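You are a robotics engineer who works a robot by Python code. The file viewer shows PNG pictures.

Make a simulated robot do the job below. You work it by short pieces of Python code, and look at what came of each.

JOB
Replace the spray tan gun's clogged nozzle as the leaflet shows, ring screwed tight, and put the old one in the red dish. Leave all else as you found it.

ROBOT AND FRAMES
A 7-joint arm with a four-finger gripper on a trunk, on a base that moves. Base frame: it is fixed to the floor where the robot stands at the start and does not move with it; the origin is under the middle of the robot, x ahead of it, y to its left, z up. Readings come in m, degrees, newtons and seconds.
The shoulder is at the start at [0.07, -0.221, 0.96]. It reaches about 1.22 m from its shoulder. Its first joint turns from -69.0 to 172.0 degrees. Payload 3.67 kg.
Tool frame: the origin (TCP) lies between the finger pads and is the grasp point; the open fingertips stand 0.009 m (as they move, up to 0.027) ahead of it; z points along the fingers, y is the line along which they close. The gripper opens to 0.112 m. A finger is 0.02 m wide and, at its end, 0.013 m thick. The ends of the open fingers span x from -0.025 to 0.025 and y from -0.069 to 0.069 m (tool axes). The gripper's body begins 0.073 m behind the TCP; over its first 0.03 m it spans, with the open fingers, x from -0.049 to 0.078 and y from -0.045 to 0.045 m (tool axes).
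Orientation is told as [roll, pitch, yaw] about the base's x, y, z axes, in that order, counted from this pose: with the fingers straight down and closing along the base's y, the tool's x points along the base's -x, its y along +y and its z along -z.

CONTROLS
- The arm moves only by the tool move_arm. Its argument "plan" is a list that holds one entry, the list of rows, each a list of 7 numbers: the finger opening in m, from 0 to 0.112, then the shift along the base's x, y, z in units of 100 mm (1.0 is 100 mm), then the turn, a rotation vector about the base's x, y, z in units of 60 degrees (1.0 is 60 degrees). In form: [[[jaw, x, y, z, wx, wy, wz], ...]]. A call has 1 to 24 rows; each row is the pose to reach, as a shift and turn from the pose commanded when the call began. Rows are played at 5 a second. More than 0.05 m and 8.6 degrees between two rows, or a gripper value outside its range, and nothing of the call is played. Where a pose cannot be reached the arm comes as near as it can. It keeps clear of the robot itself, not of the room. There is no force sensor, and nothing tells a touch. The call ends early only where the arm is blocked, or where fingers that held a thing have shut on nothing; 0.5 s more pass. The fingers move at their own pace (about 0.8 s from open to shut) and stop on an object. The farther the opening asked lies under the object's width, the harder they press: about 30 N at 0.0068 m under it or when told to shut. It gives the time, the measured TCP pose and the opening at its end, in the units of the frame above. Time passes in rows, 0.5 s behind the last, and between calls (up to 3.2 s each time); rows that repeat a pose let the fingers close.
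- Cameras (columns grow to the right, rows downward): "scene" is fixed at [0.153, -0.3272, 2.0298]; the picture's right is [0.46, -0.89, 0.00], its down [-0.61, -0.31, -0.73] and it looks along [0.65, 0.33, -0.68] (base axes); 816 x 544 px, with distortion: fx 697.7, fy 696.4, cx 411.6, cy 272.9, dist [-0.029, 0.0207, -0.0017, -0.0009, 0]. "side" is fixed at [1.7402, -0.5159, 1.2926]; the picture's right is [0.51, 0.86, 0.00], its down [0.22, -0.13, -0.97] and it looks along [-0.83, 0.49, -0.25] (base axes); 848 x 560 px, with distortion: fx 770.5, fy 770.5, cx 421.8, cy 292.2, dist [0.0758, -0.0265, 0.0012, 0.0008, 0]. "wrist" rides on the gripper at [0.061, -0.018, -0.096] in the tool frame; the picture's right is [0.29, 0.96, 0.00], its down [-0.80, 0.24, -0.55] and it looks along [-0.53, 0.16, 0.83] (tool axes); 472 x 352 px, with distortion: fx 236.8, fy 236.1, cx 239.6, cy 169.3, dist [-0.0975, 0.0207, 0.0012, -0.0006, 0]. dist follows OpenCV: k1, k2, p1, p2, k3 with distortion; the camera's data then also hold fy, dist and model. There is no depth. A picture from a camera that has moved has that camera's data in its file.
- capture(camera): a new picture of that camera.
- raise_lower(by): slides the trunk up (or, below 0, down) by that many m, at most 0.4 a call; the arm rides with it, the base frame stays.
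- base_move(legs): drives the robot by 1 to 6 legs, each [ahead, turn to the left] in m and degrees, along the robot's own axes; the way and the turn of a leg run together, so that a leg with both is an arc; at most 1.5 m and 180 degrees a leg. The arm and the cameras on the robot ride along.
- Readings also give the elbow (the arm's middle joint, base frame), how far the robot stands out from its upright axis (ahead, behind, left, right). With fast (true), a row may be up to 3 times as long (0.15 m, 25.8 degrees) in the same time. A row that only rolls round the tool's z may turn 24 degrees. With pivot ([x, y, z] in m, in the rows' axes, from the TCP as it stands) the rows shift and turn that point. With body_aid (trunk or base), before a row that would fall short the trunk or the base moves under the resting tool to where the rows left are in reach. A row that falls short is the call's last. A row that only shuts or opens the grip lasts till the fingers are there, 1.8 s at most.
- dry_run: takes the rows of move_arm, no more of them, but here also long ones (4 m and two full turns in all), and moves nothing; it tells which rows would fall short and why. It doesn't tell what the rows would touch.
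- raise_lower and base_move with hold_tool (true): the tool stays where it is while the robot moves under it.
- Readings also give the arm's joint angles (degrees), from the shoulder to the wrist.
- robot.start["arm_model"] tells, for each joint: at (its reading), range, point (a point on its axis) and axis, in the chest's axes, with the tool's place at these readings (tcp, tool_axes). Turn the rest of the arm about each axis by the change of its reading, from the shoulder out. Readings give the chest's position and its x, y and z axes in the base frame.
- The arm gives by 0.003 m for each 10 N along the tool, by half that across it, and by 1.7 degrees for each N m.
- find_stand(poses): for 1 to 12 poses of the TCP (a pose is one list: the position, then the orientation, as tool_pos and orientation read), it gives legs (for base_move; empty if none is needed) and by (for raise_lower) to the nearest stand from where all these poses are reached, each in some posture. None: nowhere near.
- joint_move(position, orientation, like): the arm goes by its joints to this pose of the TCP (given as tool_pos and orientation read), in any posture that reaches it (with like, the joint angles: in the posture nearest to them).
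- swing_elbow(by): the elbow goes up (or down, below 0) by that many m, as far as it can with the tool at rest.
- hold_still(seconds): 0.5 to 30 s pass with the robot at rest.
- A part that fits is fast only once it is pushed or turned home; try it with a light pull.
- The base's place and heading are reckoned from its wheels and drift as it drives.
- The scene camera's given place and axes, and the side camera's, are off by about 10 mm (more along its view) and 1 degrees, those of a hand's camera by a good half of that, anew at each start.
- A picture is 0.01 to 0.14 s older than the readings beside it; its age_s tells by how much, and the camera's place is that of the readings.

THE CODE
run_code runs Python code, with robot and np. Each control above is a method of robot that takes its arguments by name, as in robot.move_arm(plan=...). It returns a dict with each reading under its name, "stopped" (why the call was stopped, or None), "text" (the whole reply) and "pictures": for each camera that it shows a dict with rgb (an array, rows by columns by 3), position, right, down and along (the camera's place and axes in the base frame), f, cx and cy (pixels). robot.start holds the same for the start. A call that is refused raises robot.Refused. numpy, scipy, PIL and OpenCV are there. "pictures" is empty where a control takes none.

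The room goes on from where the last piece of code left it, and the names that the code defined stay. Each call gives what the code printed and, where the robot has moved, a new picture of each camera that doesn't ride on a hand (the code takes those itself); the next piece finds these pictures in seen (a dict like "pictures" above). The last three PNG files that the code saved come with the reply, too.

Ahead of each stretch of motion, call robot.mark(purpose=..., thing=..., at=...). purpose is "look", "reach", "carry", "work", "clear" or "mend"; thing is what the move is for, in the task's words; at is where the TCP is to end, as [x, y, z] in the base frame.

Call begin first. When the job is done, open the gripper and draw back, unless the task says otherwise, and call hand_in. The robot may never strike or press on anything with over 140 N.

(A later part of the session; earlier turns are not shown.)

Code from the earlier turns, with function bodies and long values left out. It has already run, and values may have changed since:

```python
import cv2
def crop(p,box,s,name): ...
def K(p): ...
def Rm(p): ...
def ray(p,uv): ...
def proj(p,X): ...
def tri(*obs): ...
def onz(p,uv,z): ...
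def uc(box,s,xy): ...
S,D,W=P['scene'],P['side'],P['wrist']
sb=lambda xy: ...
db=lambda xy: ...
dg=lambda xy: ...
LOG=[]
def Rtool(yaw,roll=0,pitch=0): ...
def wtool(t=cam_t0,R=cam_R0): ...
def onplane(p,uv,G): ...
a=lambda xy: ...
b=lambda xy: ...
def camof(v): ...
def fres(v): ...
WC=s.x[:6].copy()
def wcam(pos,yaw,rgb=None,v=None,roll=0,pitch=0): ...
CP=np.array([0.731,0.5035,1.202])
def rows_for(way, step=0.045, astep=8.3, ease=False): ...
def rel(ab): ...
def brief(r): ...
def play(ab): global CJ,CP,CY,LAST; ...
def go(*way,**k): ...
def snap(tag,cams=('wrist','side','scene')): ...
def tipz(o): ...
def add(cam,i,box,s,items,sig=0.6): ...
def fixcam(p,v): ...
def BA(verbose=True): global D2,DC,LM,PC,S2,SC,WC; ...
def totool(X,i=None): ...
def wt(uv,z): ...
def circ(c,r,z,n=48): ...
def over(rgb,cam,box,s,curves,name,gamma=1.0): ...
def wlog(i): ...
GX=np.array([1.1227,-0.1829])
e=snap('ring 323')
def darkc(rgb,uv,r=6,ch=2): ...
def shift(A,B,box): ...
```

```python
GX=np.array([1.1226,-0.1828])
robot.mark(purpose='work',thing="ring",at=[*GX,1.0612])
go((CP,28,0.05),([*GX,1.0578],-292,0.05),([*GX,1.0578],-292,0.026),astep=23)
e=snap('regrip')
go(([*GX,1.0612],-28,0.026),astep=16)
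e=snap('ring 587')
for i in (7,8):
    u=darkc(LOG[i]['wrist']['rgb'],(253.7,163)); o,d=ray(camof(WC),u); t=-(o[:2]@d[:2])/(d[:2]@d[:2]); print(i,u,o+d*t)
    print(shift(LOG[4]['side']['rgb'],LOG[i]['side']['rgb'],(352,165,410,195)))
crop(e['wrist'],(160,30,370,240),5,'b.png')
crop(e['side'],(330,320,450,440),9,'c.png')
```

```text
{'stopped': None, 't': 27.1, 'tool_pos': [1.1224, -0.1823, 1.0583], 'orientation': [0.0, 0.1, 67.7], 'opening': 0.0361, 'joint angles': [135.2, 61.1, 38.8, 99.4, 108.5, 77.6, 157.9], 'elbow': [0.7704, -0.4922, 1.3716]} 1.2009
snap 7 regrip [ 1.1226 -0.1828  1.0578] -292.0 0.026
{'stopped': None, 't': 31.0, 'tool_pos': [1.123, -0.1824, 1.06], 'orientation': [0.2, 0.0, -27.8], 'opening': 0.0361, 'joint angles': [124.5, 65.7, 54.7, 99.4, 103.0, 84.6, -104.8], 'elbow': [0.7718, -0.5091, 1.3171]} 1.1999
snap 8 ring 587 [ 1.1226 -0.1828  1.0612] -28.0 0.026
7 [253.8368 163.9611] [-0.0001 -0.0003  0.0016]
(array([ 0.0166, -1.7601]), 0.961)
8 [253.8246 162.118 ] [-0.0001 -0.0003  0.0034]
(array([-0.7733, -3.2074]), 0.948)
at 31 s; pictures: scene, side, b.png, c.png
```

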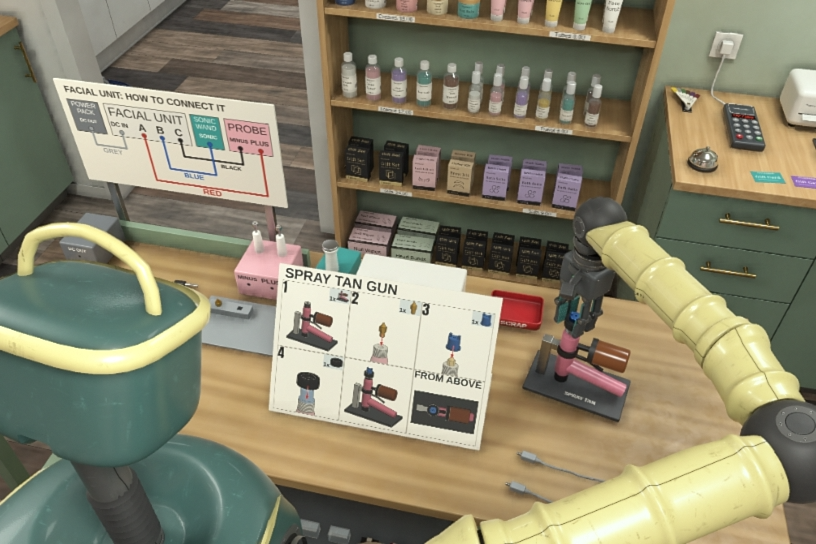

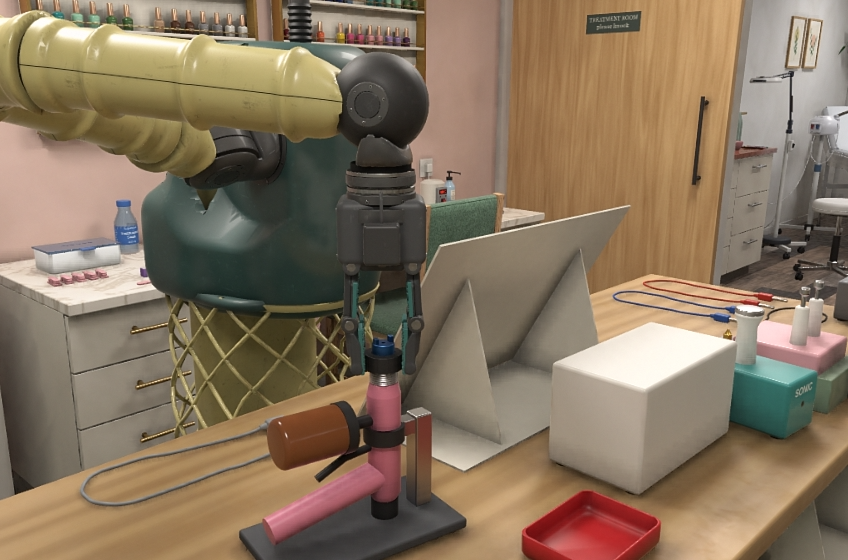

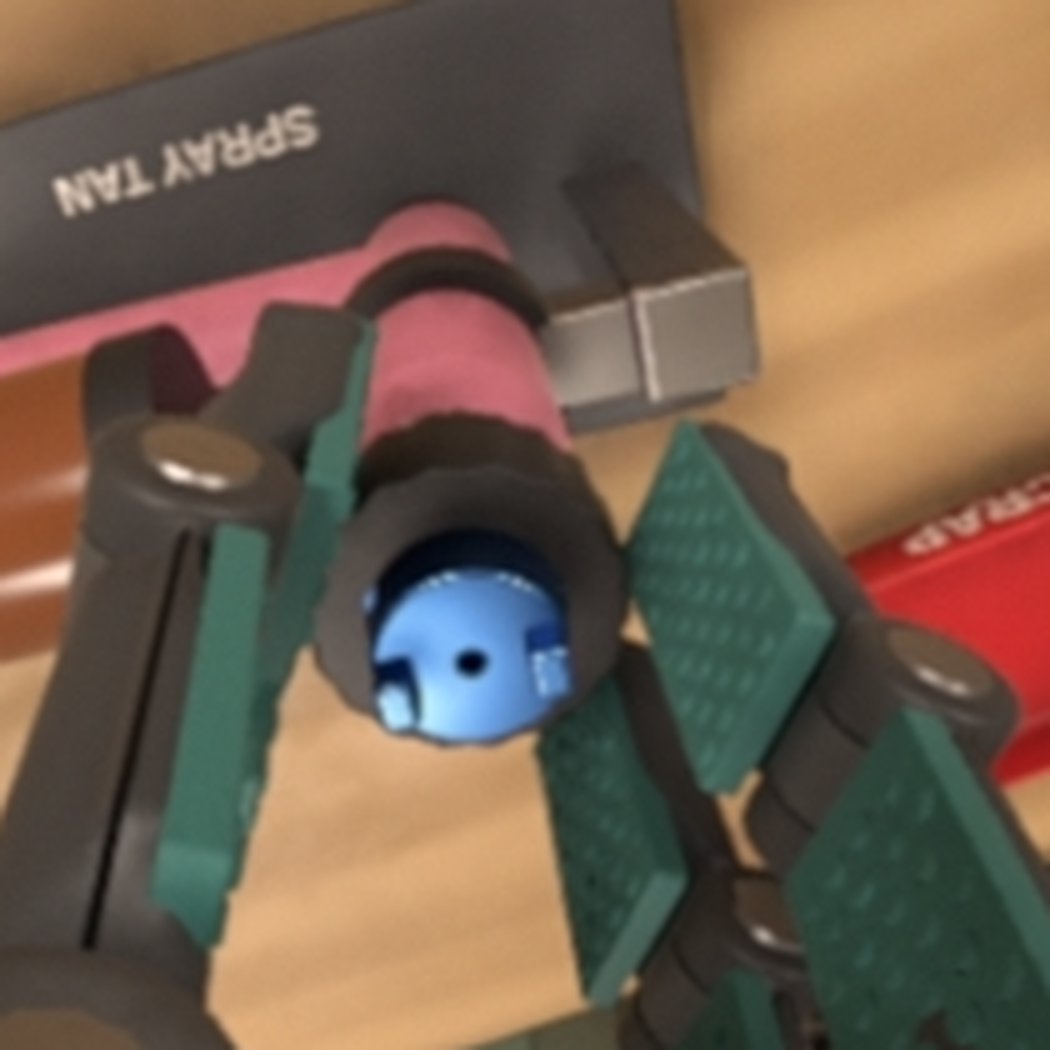

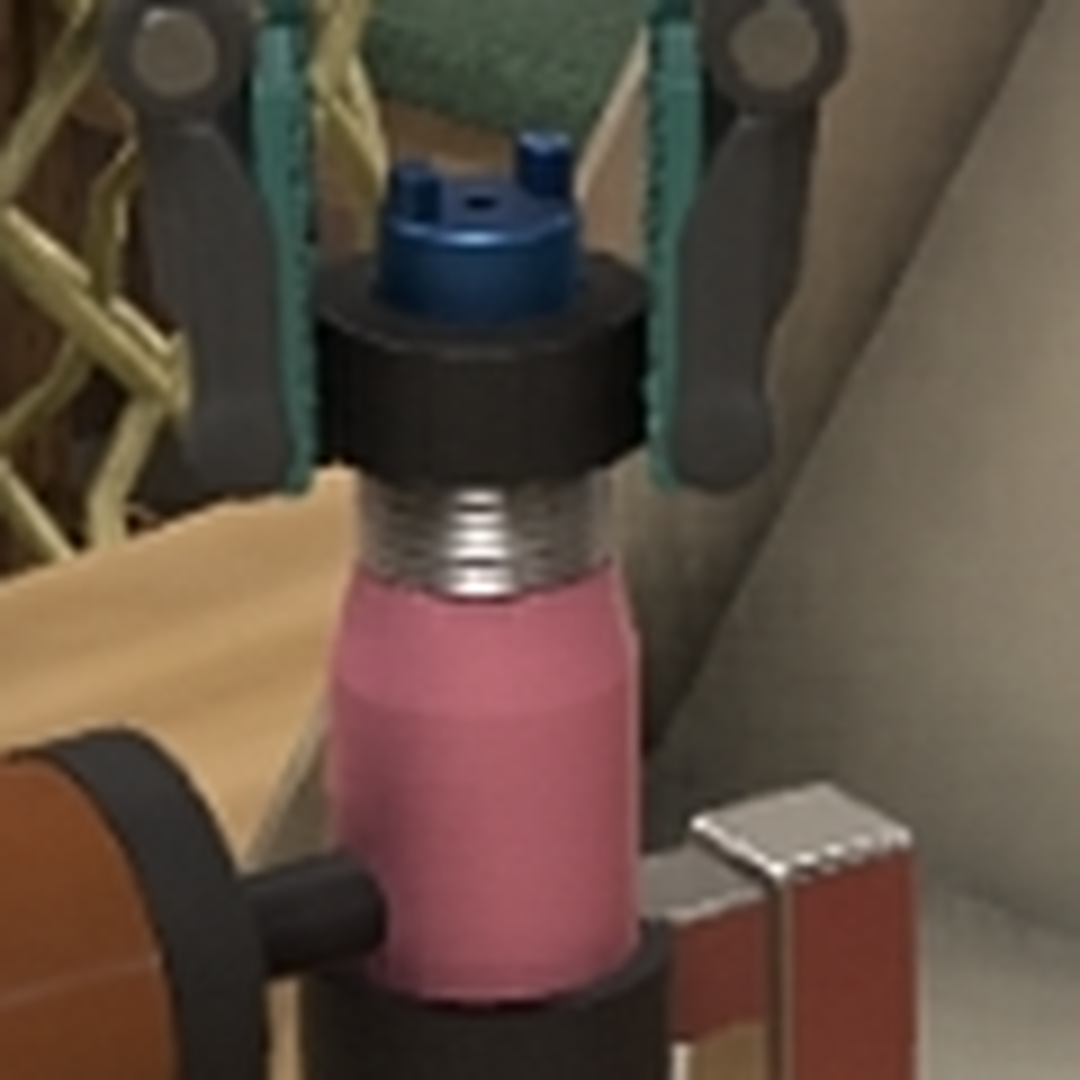

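```python
def rise(i,v=161):
    u=darkc(LOG[i]['wrist']['rgb'],(253.7,v)); o,d=ray(camof(WC),u); t=-(o[:2]@d[:2])/(d[:2]@d[:2]); print(i,u,o+d*t,shift(LOG[4]['side']['rgb'],LOG[i]['side']['rgb'],(352,165,410,195)))
go(([*GX,1.0618],32,0.026),astep=16)
e=snap('ring 647'); rise(9)
```

```text
{'stopped': None, 't': 32.1, 'tool_pos': [1.1231, -0.1828, 1.0604], 'orientation': [0.2, 0.1, 32.2], 'opening': 0.0361, 'joint angles': [121.9, 66.4, 58.1, 99.3, 102.0, 86.1, -164.5], 'elbow': [0.777, -0.5114, 1.3084]} 1.2005
snap 9 ring 647 [ 1.1226 -0.1828  1.0618] 32.0 0.026
9 [253.6307 161.7036] [-0.0001 -0.0003  0.0038] (array([-0.3912, -3.4519]), 0.927)
at 32 s; pictures: scene, side
```

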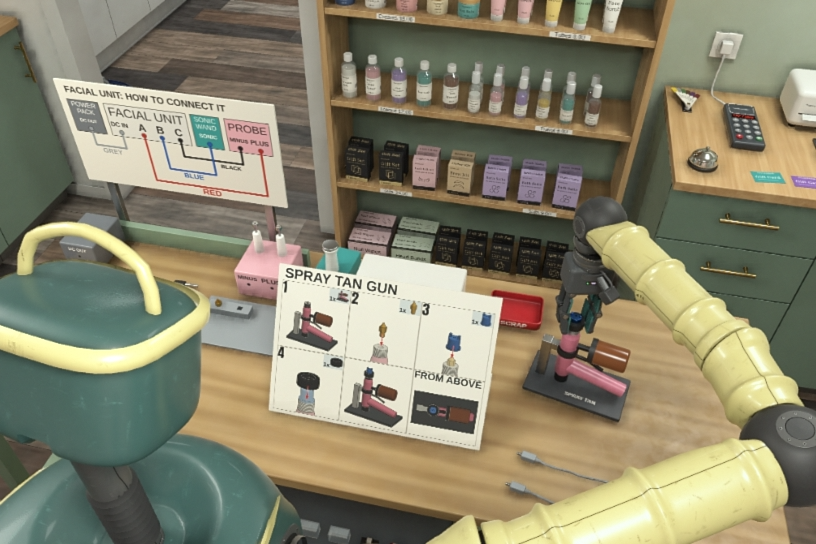

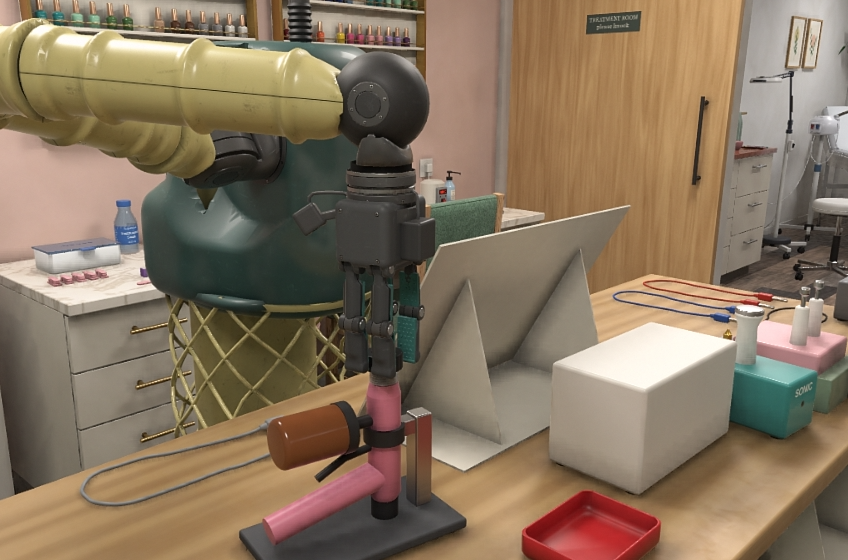

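```python
robot.mark(purpose='work',thing="ring",at=[*GX,1.064])
go((CP,32,0.05),([*GX,1.0616],-295,0.05),([*GX,1.0616],-295,0.026),astep=23.5)
e=snap('regrip3'); rise(10,160)
go(([*GX,1.0642],-208,0.026),astep=16)
e=snap('ring 734'); rise(11,158)
crop(e['wrist'],(160,30,370,240),5,'b.png')
crop(e['side'],(330,320,450,440),9,'c.png')
```

```text
{'stopped': None, 't': 36.6, 'tool_pos': [1.1227, -0.1828, 1.0617], 'orientation': [0.2, -0.2, 64.6], 'opening': 0.0362, 'joint angles': [135.6, 61.1, 38.7, 99.3, 109.0, 77.8, 160.7], 'elbow': [0.7639, -0.4929, 1.3731]} 1.1987
snap 10 regrip3 [ 1.1226 -0.1828  1.0616] -295.0 0.026
10 [253.8973 159.632 ] [-0.     -0.0001  0.0059] (array([-1.1035, -5.9317]), 0.974)
{'stopped': None, 't': 38.3, 'tool_pos': [1.1231, -0.1826, 1.0622], 'orientation': [0.1, -0.3, 152.2], 'opening': 0.0362, 'joint angles': [131.1, 63.2, 45.4, 99.2, 106.3, 81.1, 74.2], 'elbow': [0.7698, -0.5021, 1.3475]} 1.1996
snap 11 ring 734 [ 1.1226 -0.1828  1.0642] -208.0 0.026
11 [253.7453 159.316 ] [-0.0001 -0.0002  0.0062] (array([ 0.9546, -6.5616]), 0.932)
at 38 s; pictures: scene, side, b.png, c.png
```

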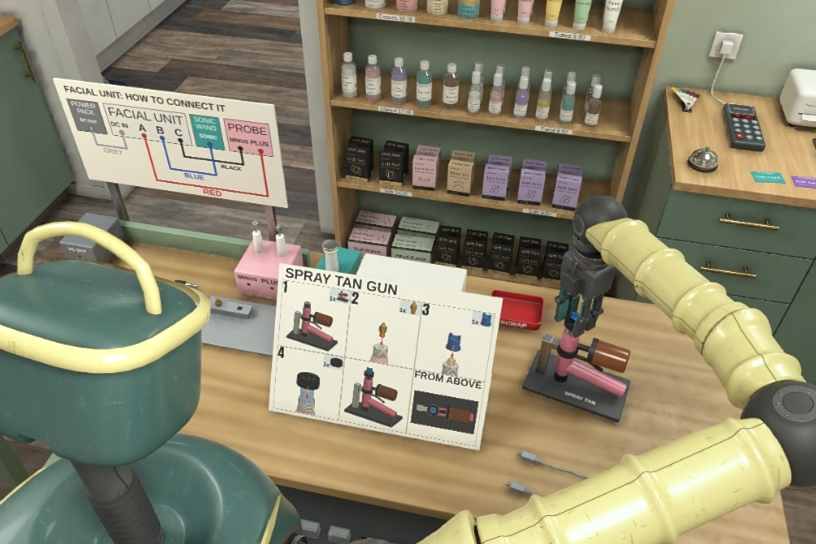

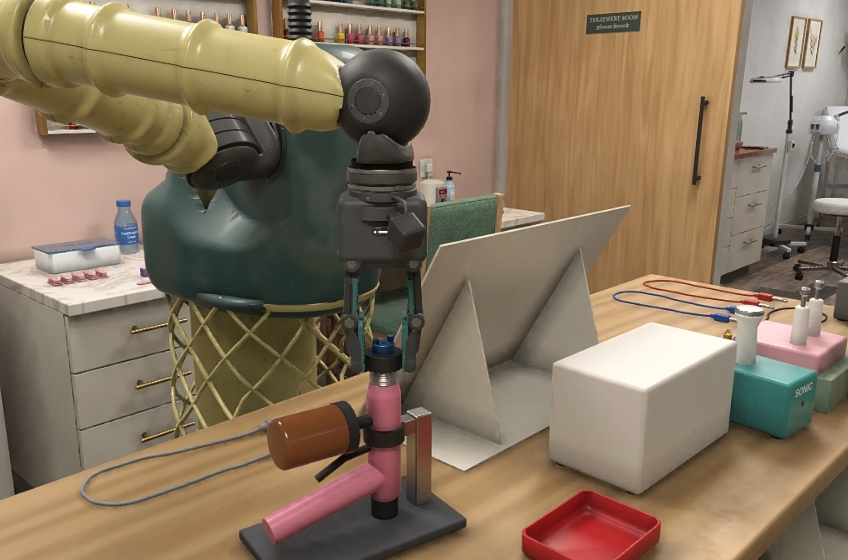

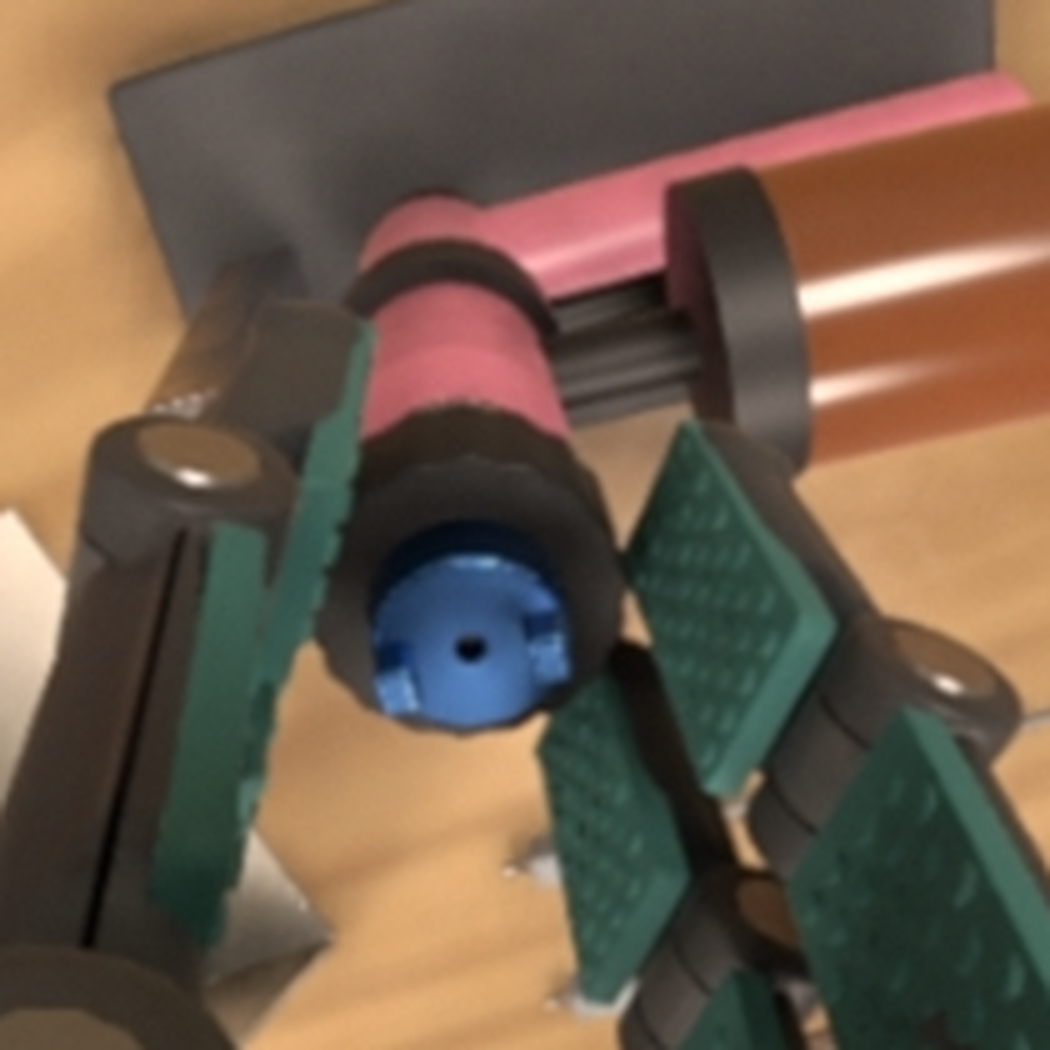

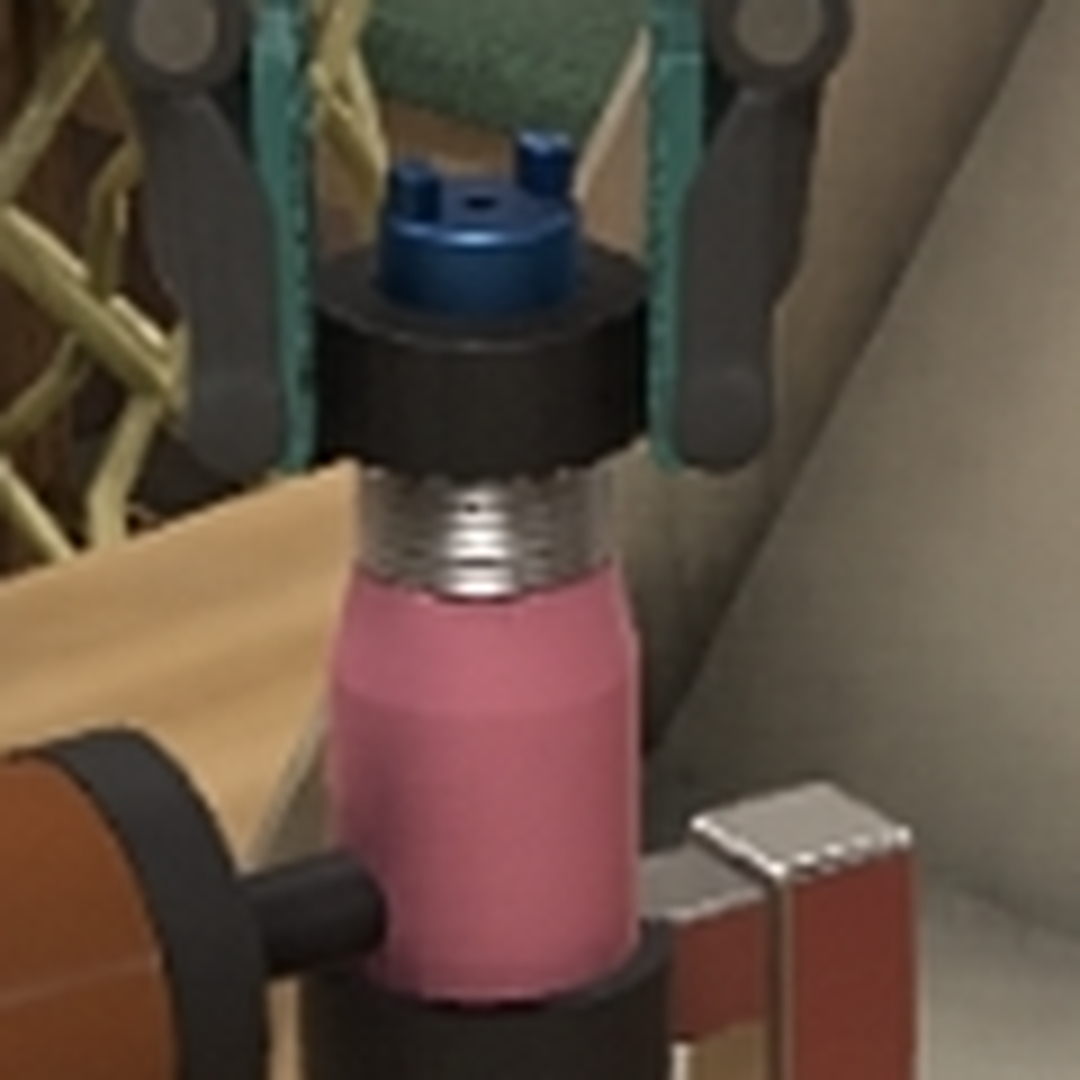

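```python
go(([*GX,1.0653],-28,0.026),astep=16)
e=snap('ring 914'); rise(12,157)
crop(e['wrist'],(160,30,370,240),5,'b.png')
crop(e['side'],(330,320,450,440),9,'c.png')
```

```text
{'stopped': None, 't': 41.0, 'tool_pos': [1.122, -0.1816, 1.0649], 'orientation': [0.1, 0.0, -28.1], 'opening': 0.0362, 'joint angles': [124.2, 65.7, 55.5, 99.4, 102.7, 85.2, -104.3], 'elbow': [0.7701, -0.5109, 1.3213]} 1.2
snap 12 ring 914 [ 1.1226 -0.1828  1.0653] -28.0 0.026
12 [253.5717 158.0573] [-0.0001 -0.0002  0.0075] (array([ 0.0084, -7.8142]), 0.935)
at 41 s; pictures: scene, side, b.png, c.png
```

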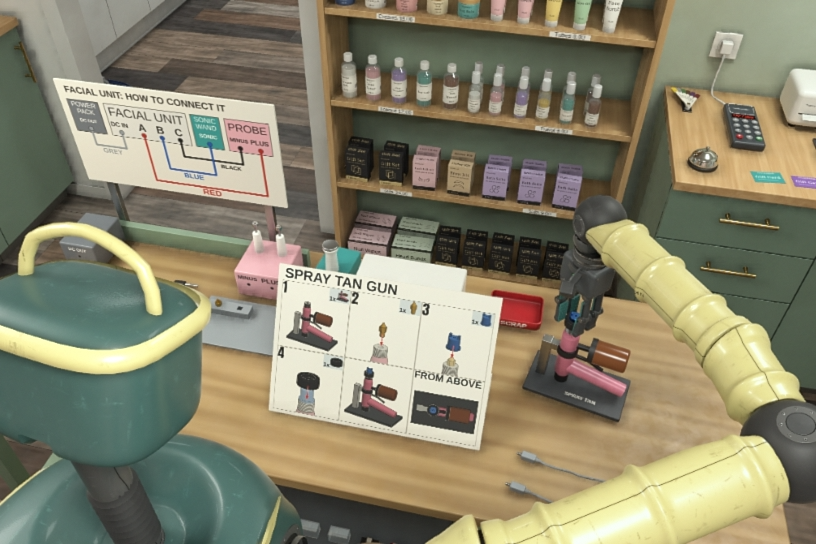

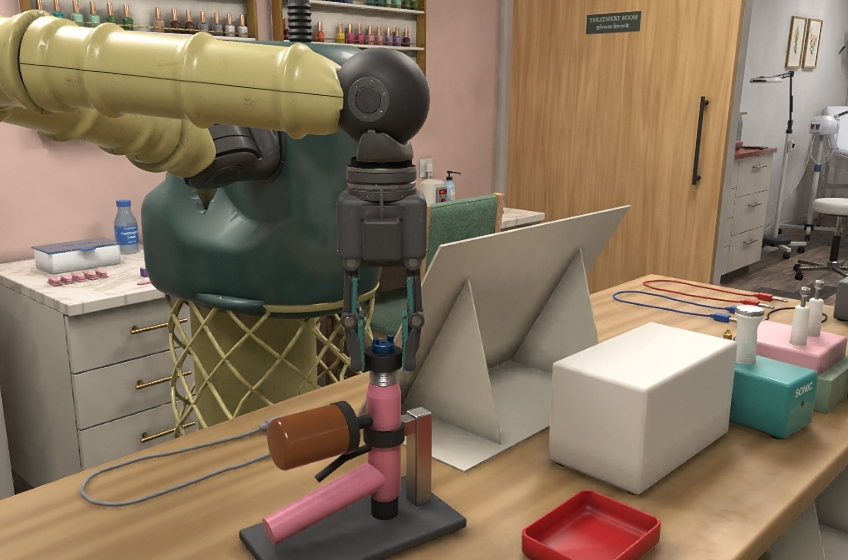

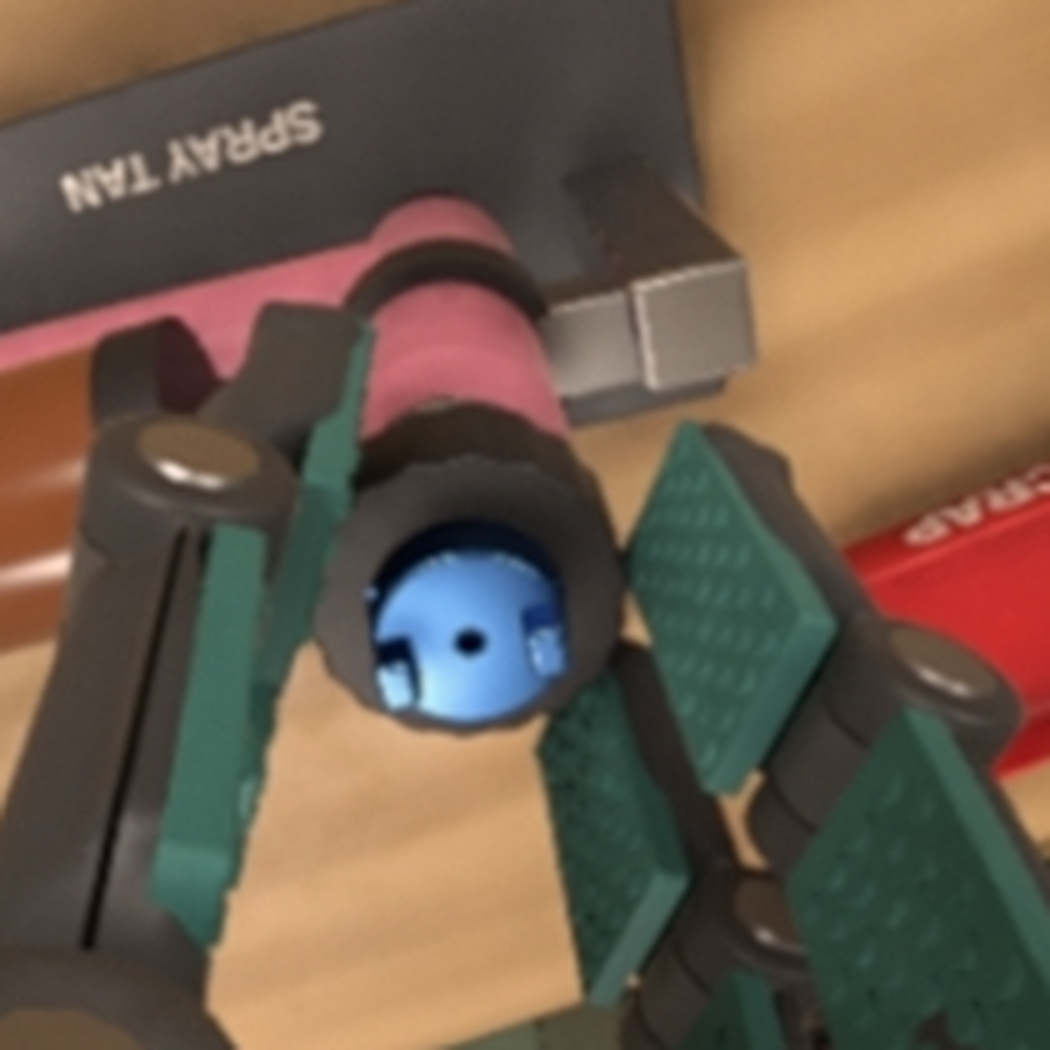

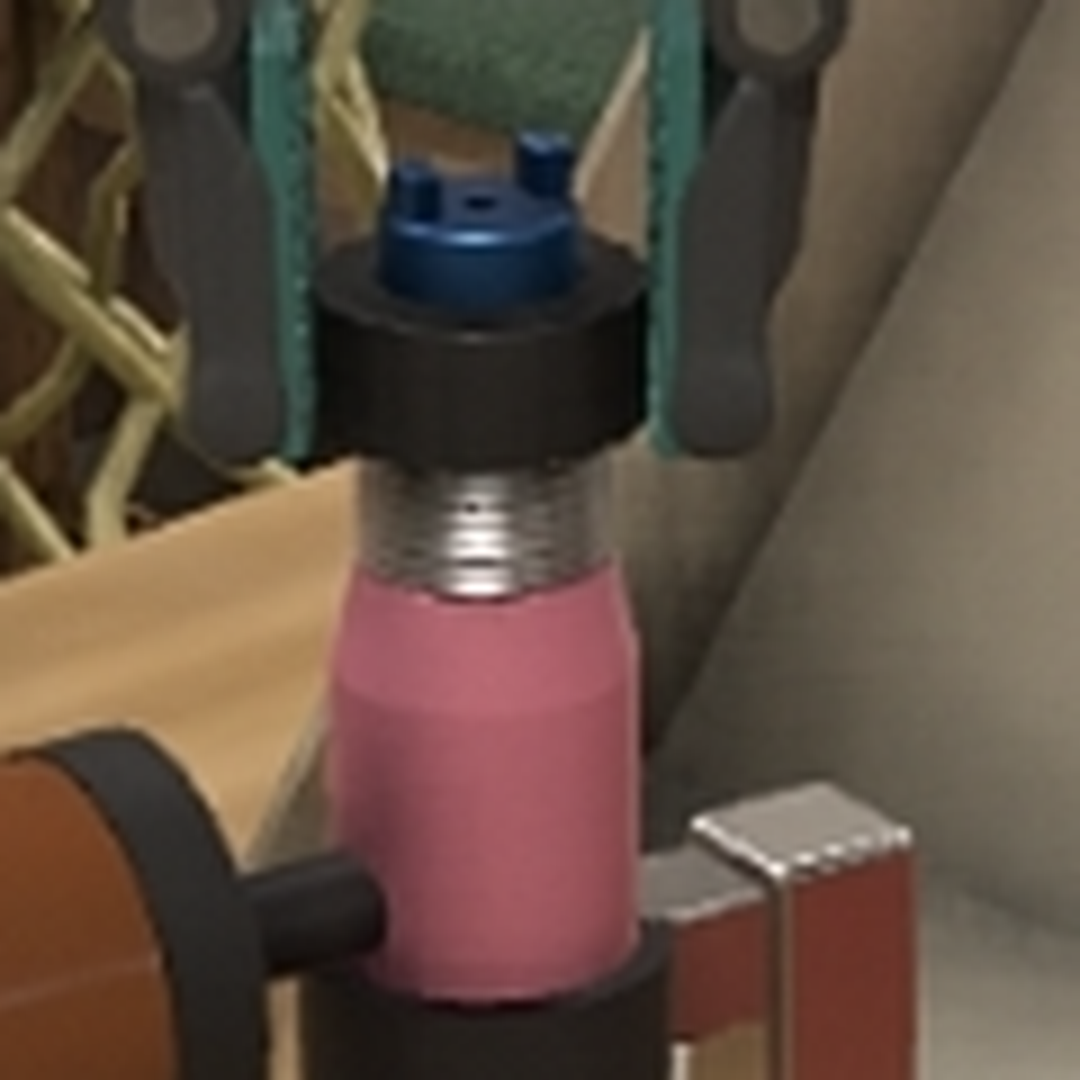

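```python
go(([*GX,1.0665],32,0.026),astep=16)
e=snap('ring 974'); rise(13,157)
```

```text
{'stopped': None, 't': 42.2, 'tool_pos': [1.122, -0.1818, 1.0652], 'orientation': [-0.1, 0.0, 32.0], 'opening': 0.0362, 'joint angles': [123.0, 66.2, 57.4, 99.5, 102.1, 86.0, -164.2], 'elbow': [0.7709, -0.511, 1.3125]} 1.1988
snap 13 ring 974 [ 1.1226 -0.1828  1.0665] 32.0 0.026
13 [253.6189 157.5549] [-0.0001 -0.0002  0.008 ] (array([-0.2299, -8.2285]), 0.947)
at 42 s; pictures: scene, side
```

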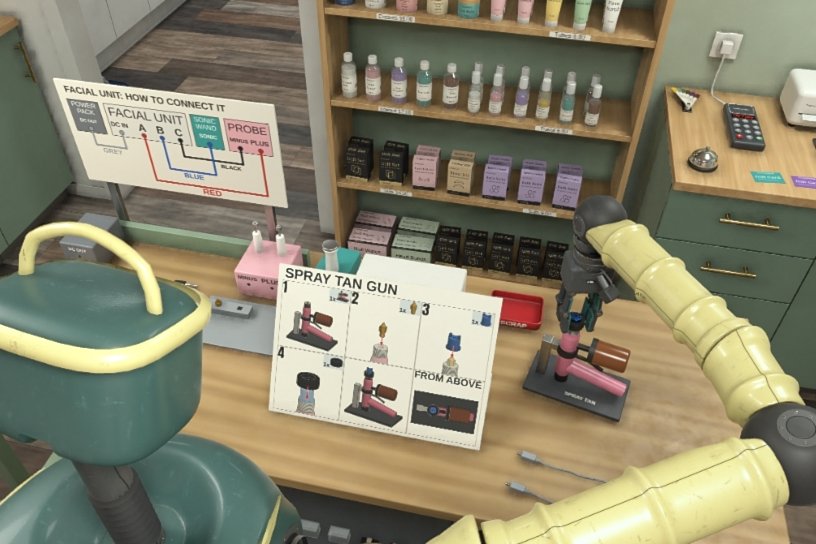

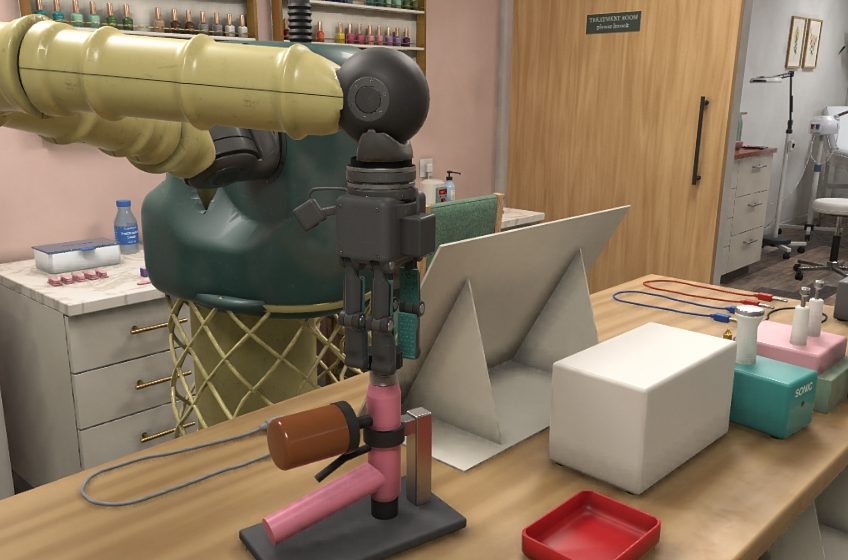

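```python
robot.mark(purpose='work',thing="ring",at=[*GX,1.0665])
go((CP,32,0.05),([*GX,1.0634],-295,0.05),([*GX,1.0634],-295,0.026),astep=23.5)
e=snap('regrip4'); rise(14,158)
go(([*GX,1.0665],-160,0.026),astep=16)
e=snap('ring 1109'); rise(15,156)
crop(e['wrist'],(160,30,370,240),5,'b.png')
crop(e['side'],(330,320,450,440),9,'c.png')
```

```text
{'stopped': None, 't': 46.5, 'tool_pos': [1.1221, -0.1833, 1.0644], 'orientation': [0.2, -0.1, 65.1], 'opening': 0.0368, 'joint angles': [135.3, 61.3, 39.4, 99.3, 108.8, 78.4, 160.3], 'elbow': [0.7634, -0.4937, 1.3714]} 1.1992
snap 14 regrip4 [ 1.1226 -0.1828  1.0634] -295.0 0.026
14 [253.3797 158.8492] [-0.0001 -0.0003  0.0067] (array([-1.1562, -8.2162]), 0.955)
{'stopped': None, 't': 48.7, 'tool_pos': [1.1228, -0.1815, 1.0665], 'orientation': [0.0, 0.2, -160.0], 'opening': 0.0368, 'joint angles': [129.2, 64.1, 48.6, 99.4, 105.0, 82.6, 26.9], 'elbow': [0.7716, -0.5079, 1.3396]} 1.1996
snap 15 ring 1109 [ 1.1226 -0.1828  1.0665] -160.0 0.026
15 [252.5669 156.7754] [-0.0003 -0.0007  0.009 ] (array([  0.2658, -10.531 ]), 0.924)
at 49 s; pictures: scene, side, b.png, c.png
```

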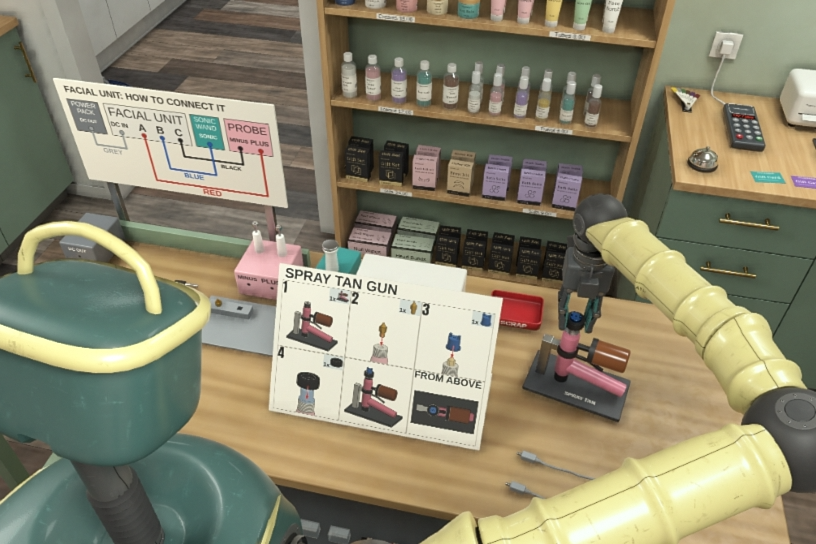

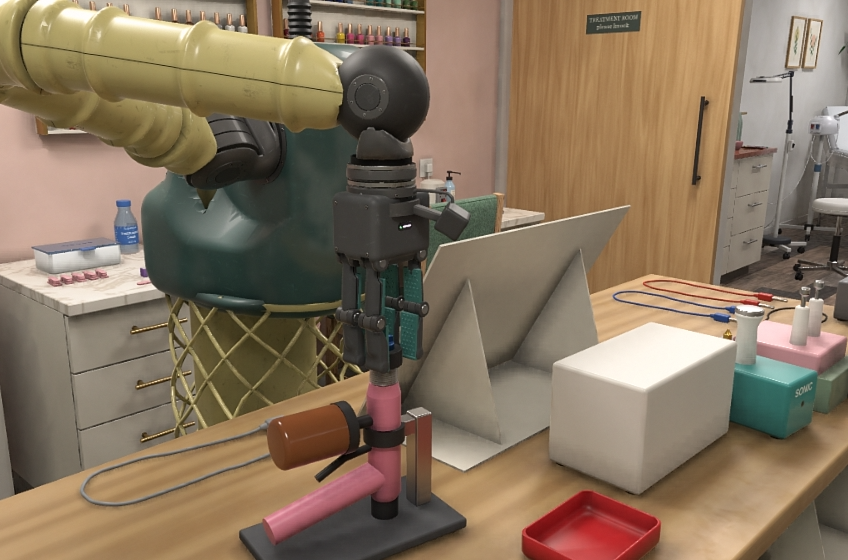

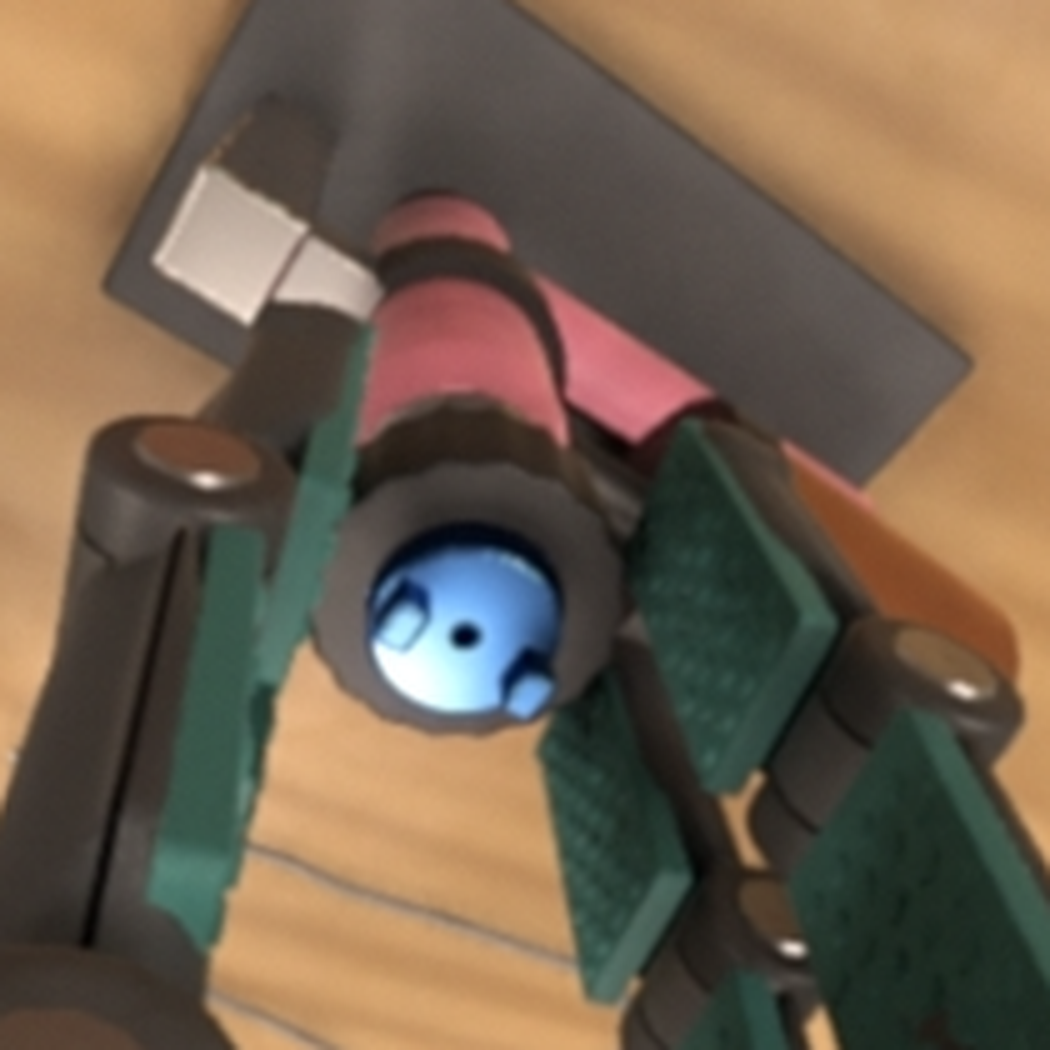

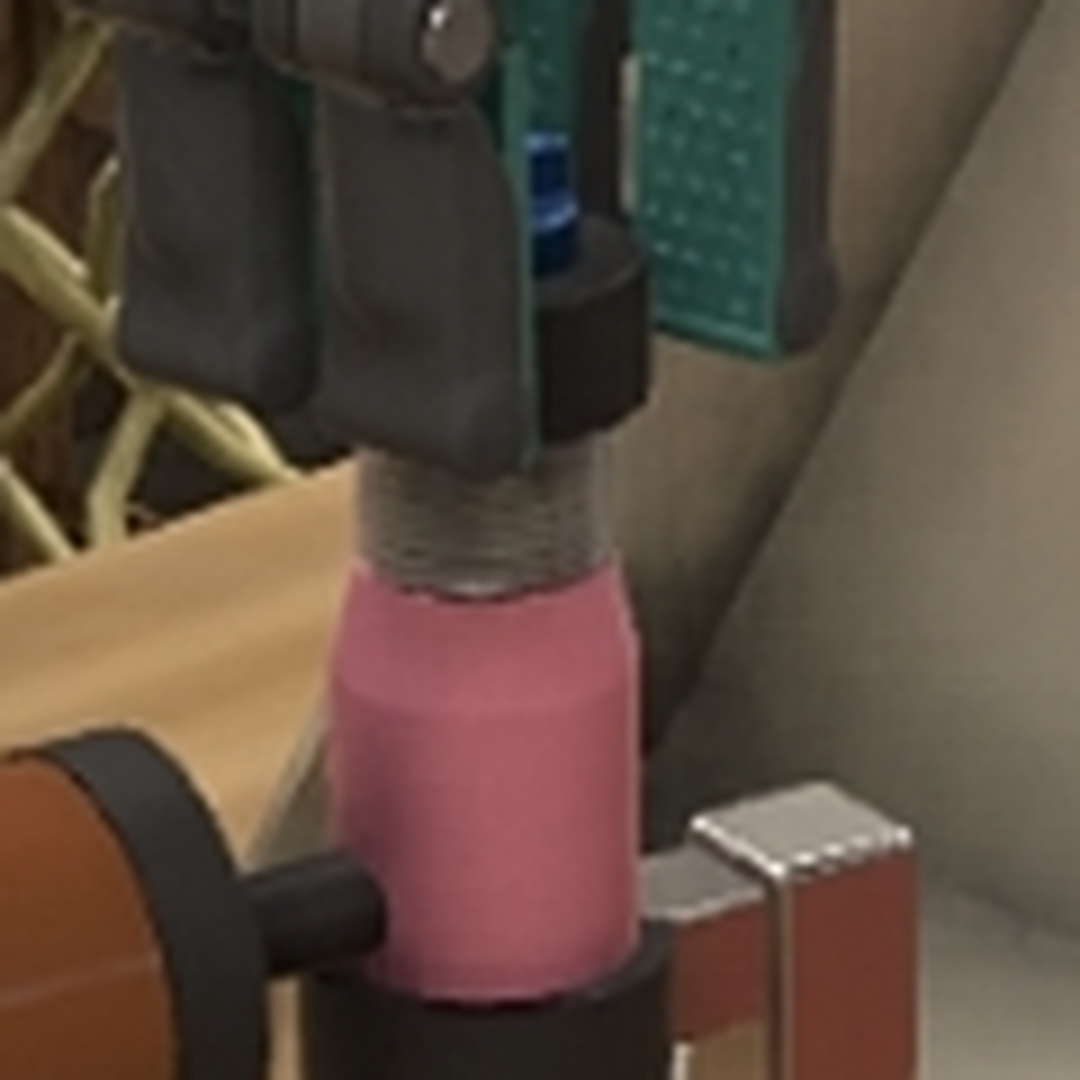

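```python
RP=np.array([1.25,-0.31]); KP=np.array([1.25,-0.22])
robot.mark(purpose='carry',thing="ring",at=[*RP,0.888])
go(([1.1225,-0.1823,1.072],-160,0.026,0.006),([1.1225,-0.1823,1.112],-160,0.026,0.011))
e=snap('ring lifted')
crop(e['wrist'],(160,0,370,210),6,'b.png')
crop(e['side'],(330,290,450,410),9,'c.png')
```

```text
{'stopped': None, 't': 50.1, 'tool_pos': [1.1227, -0.1824, 1.1132], 'orientation': [0.1, 0.1, -160.2], 'opening': 0.0368, 'joint angles': [132.3, 63.6, 49.5, 98.2, 107.0, 86.2, 26.5], 'elbow': [0.7673, -0.5047, 1.3526]} 1.1996
snap 16 ring lifted [ 1.1225 -0.1823  1.112 ] -160.0 0.026
at 50 s; pictures: scene, side, b.png, c.png
```

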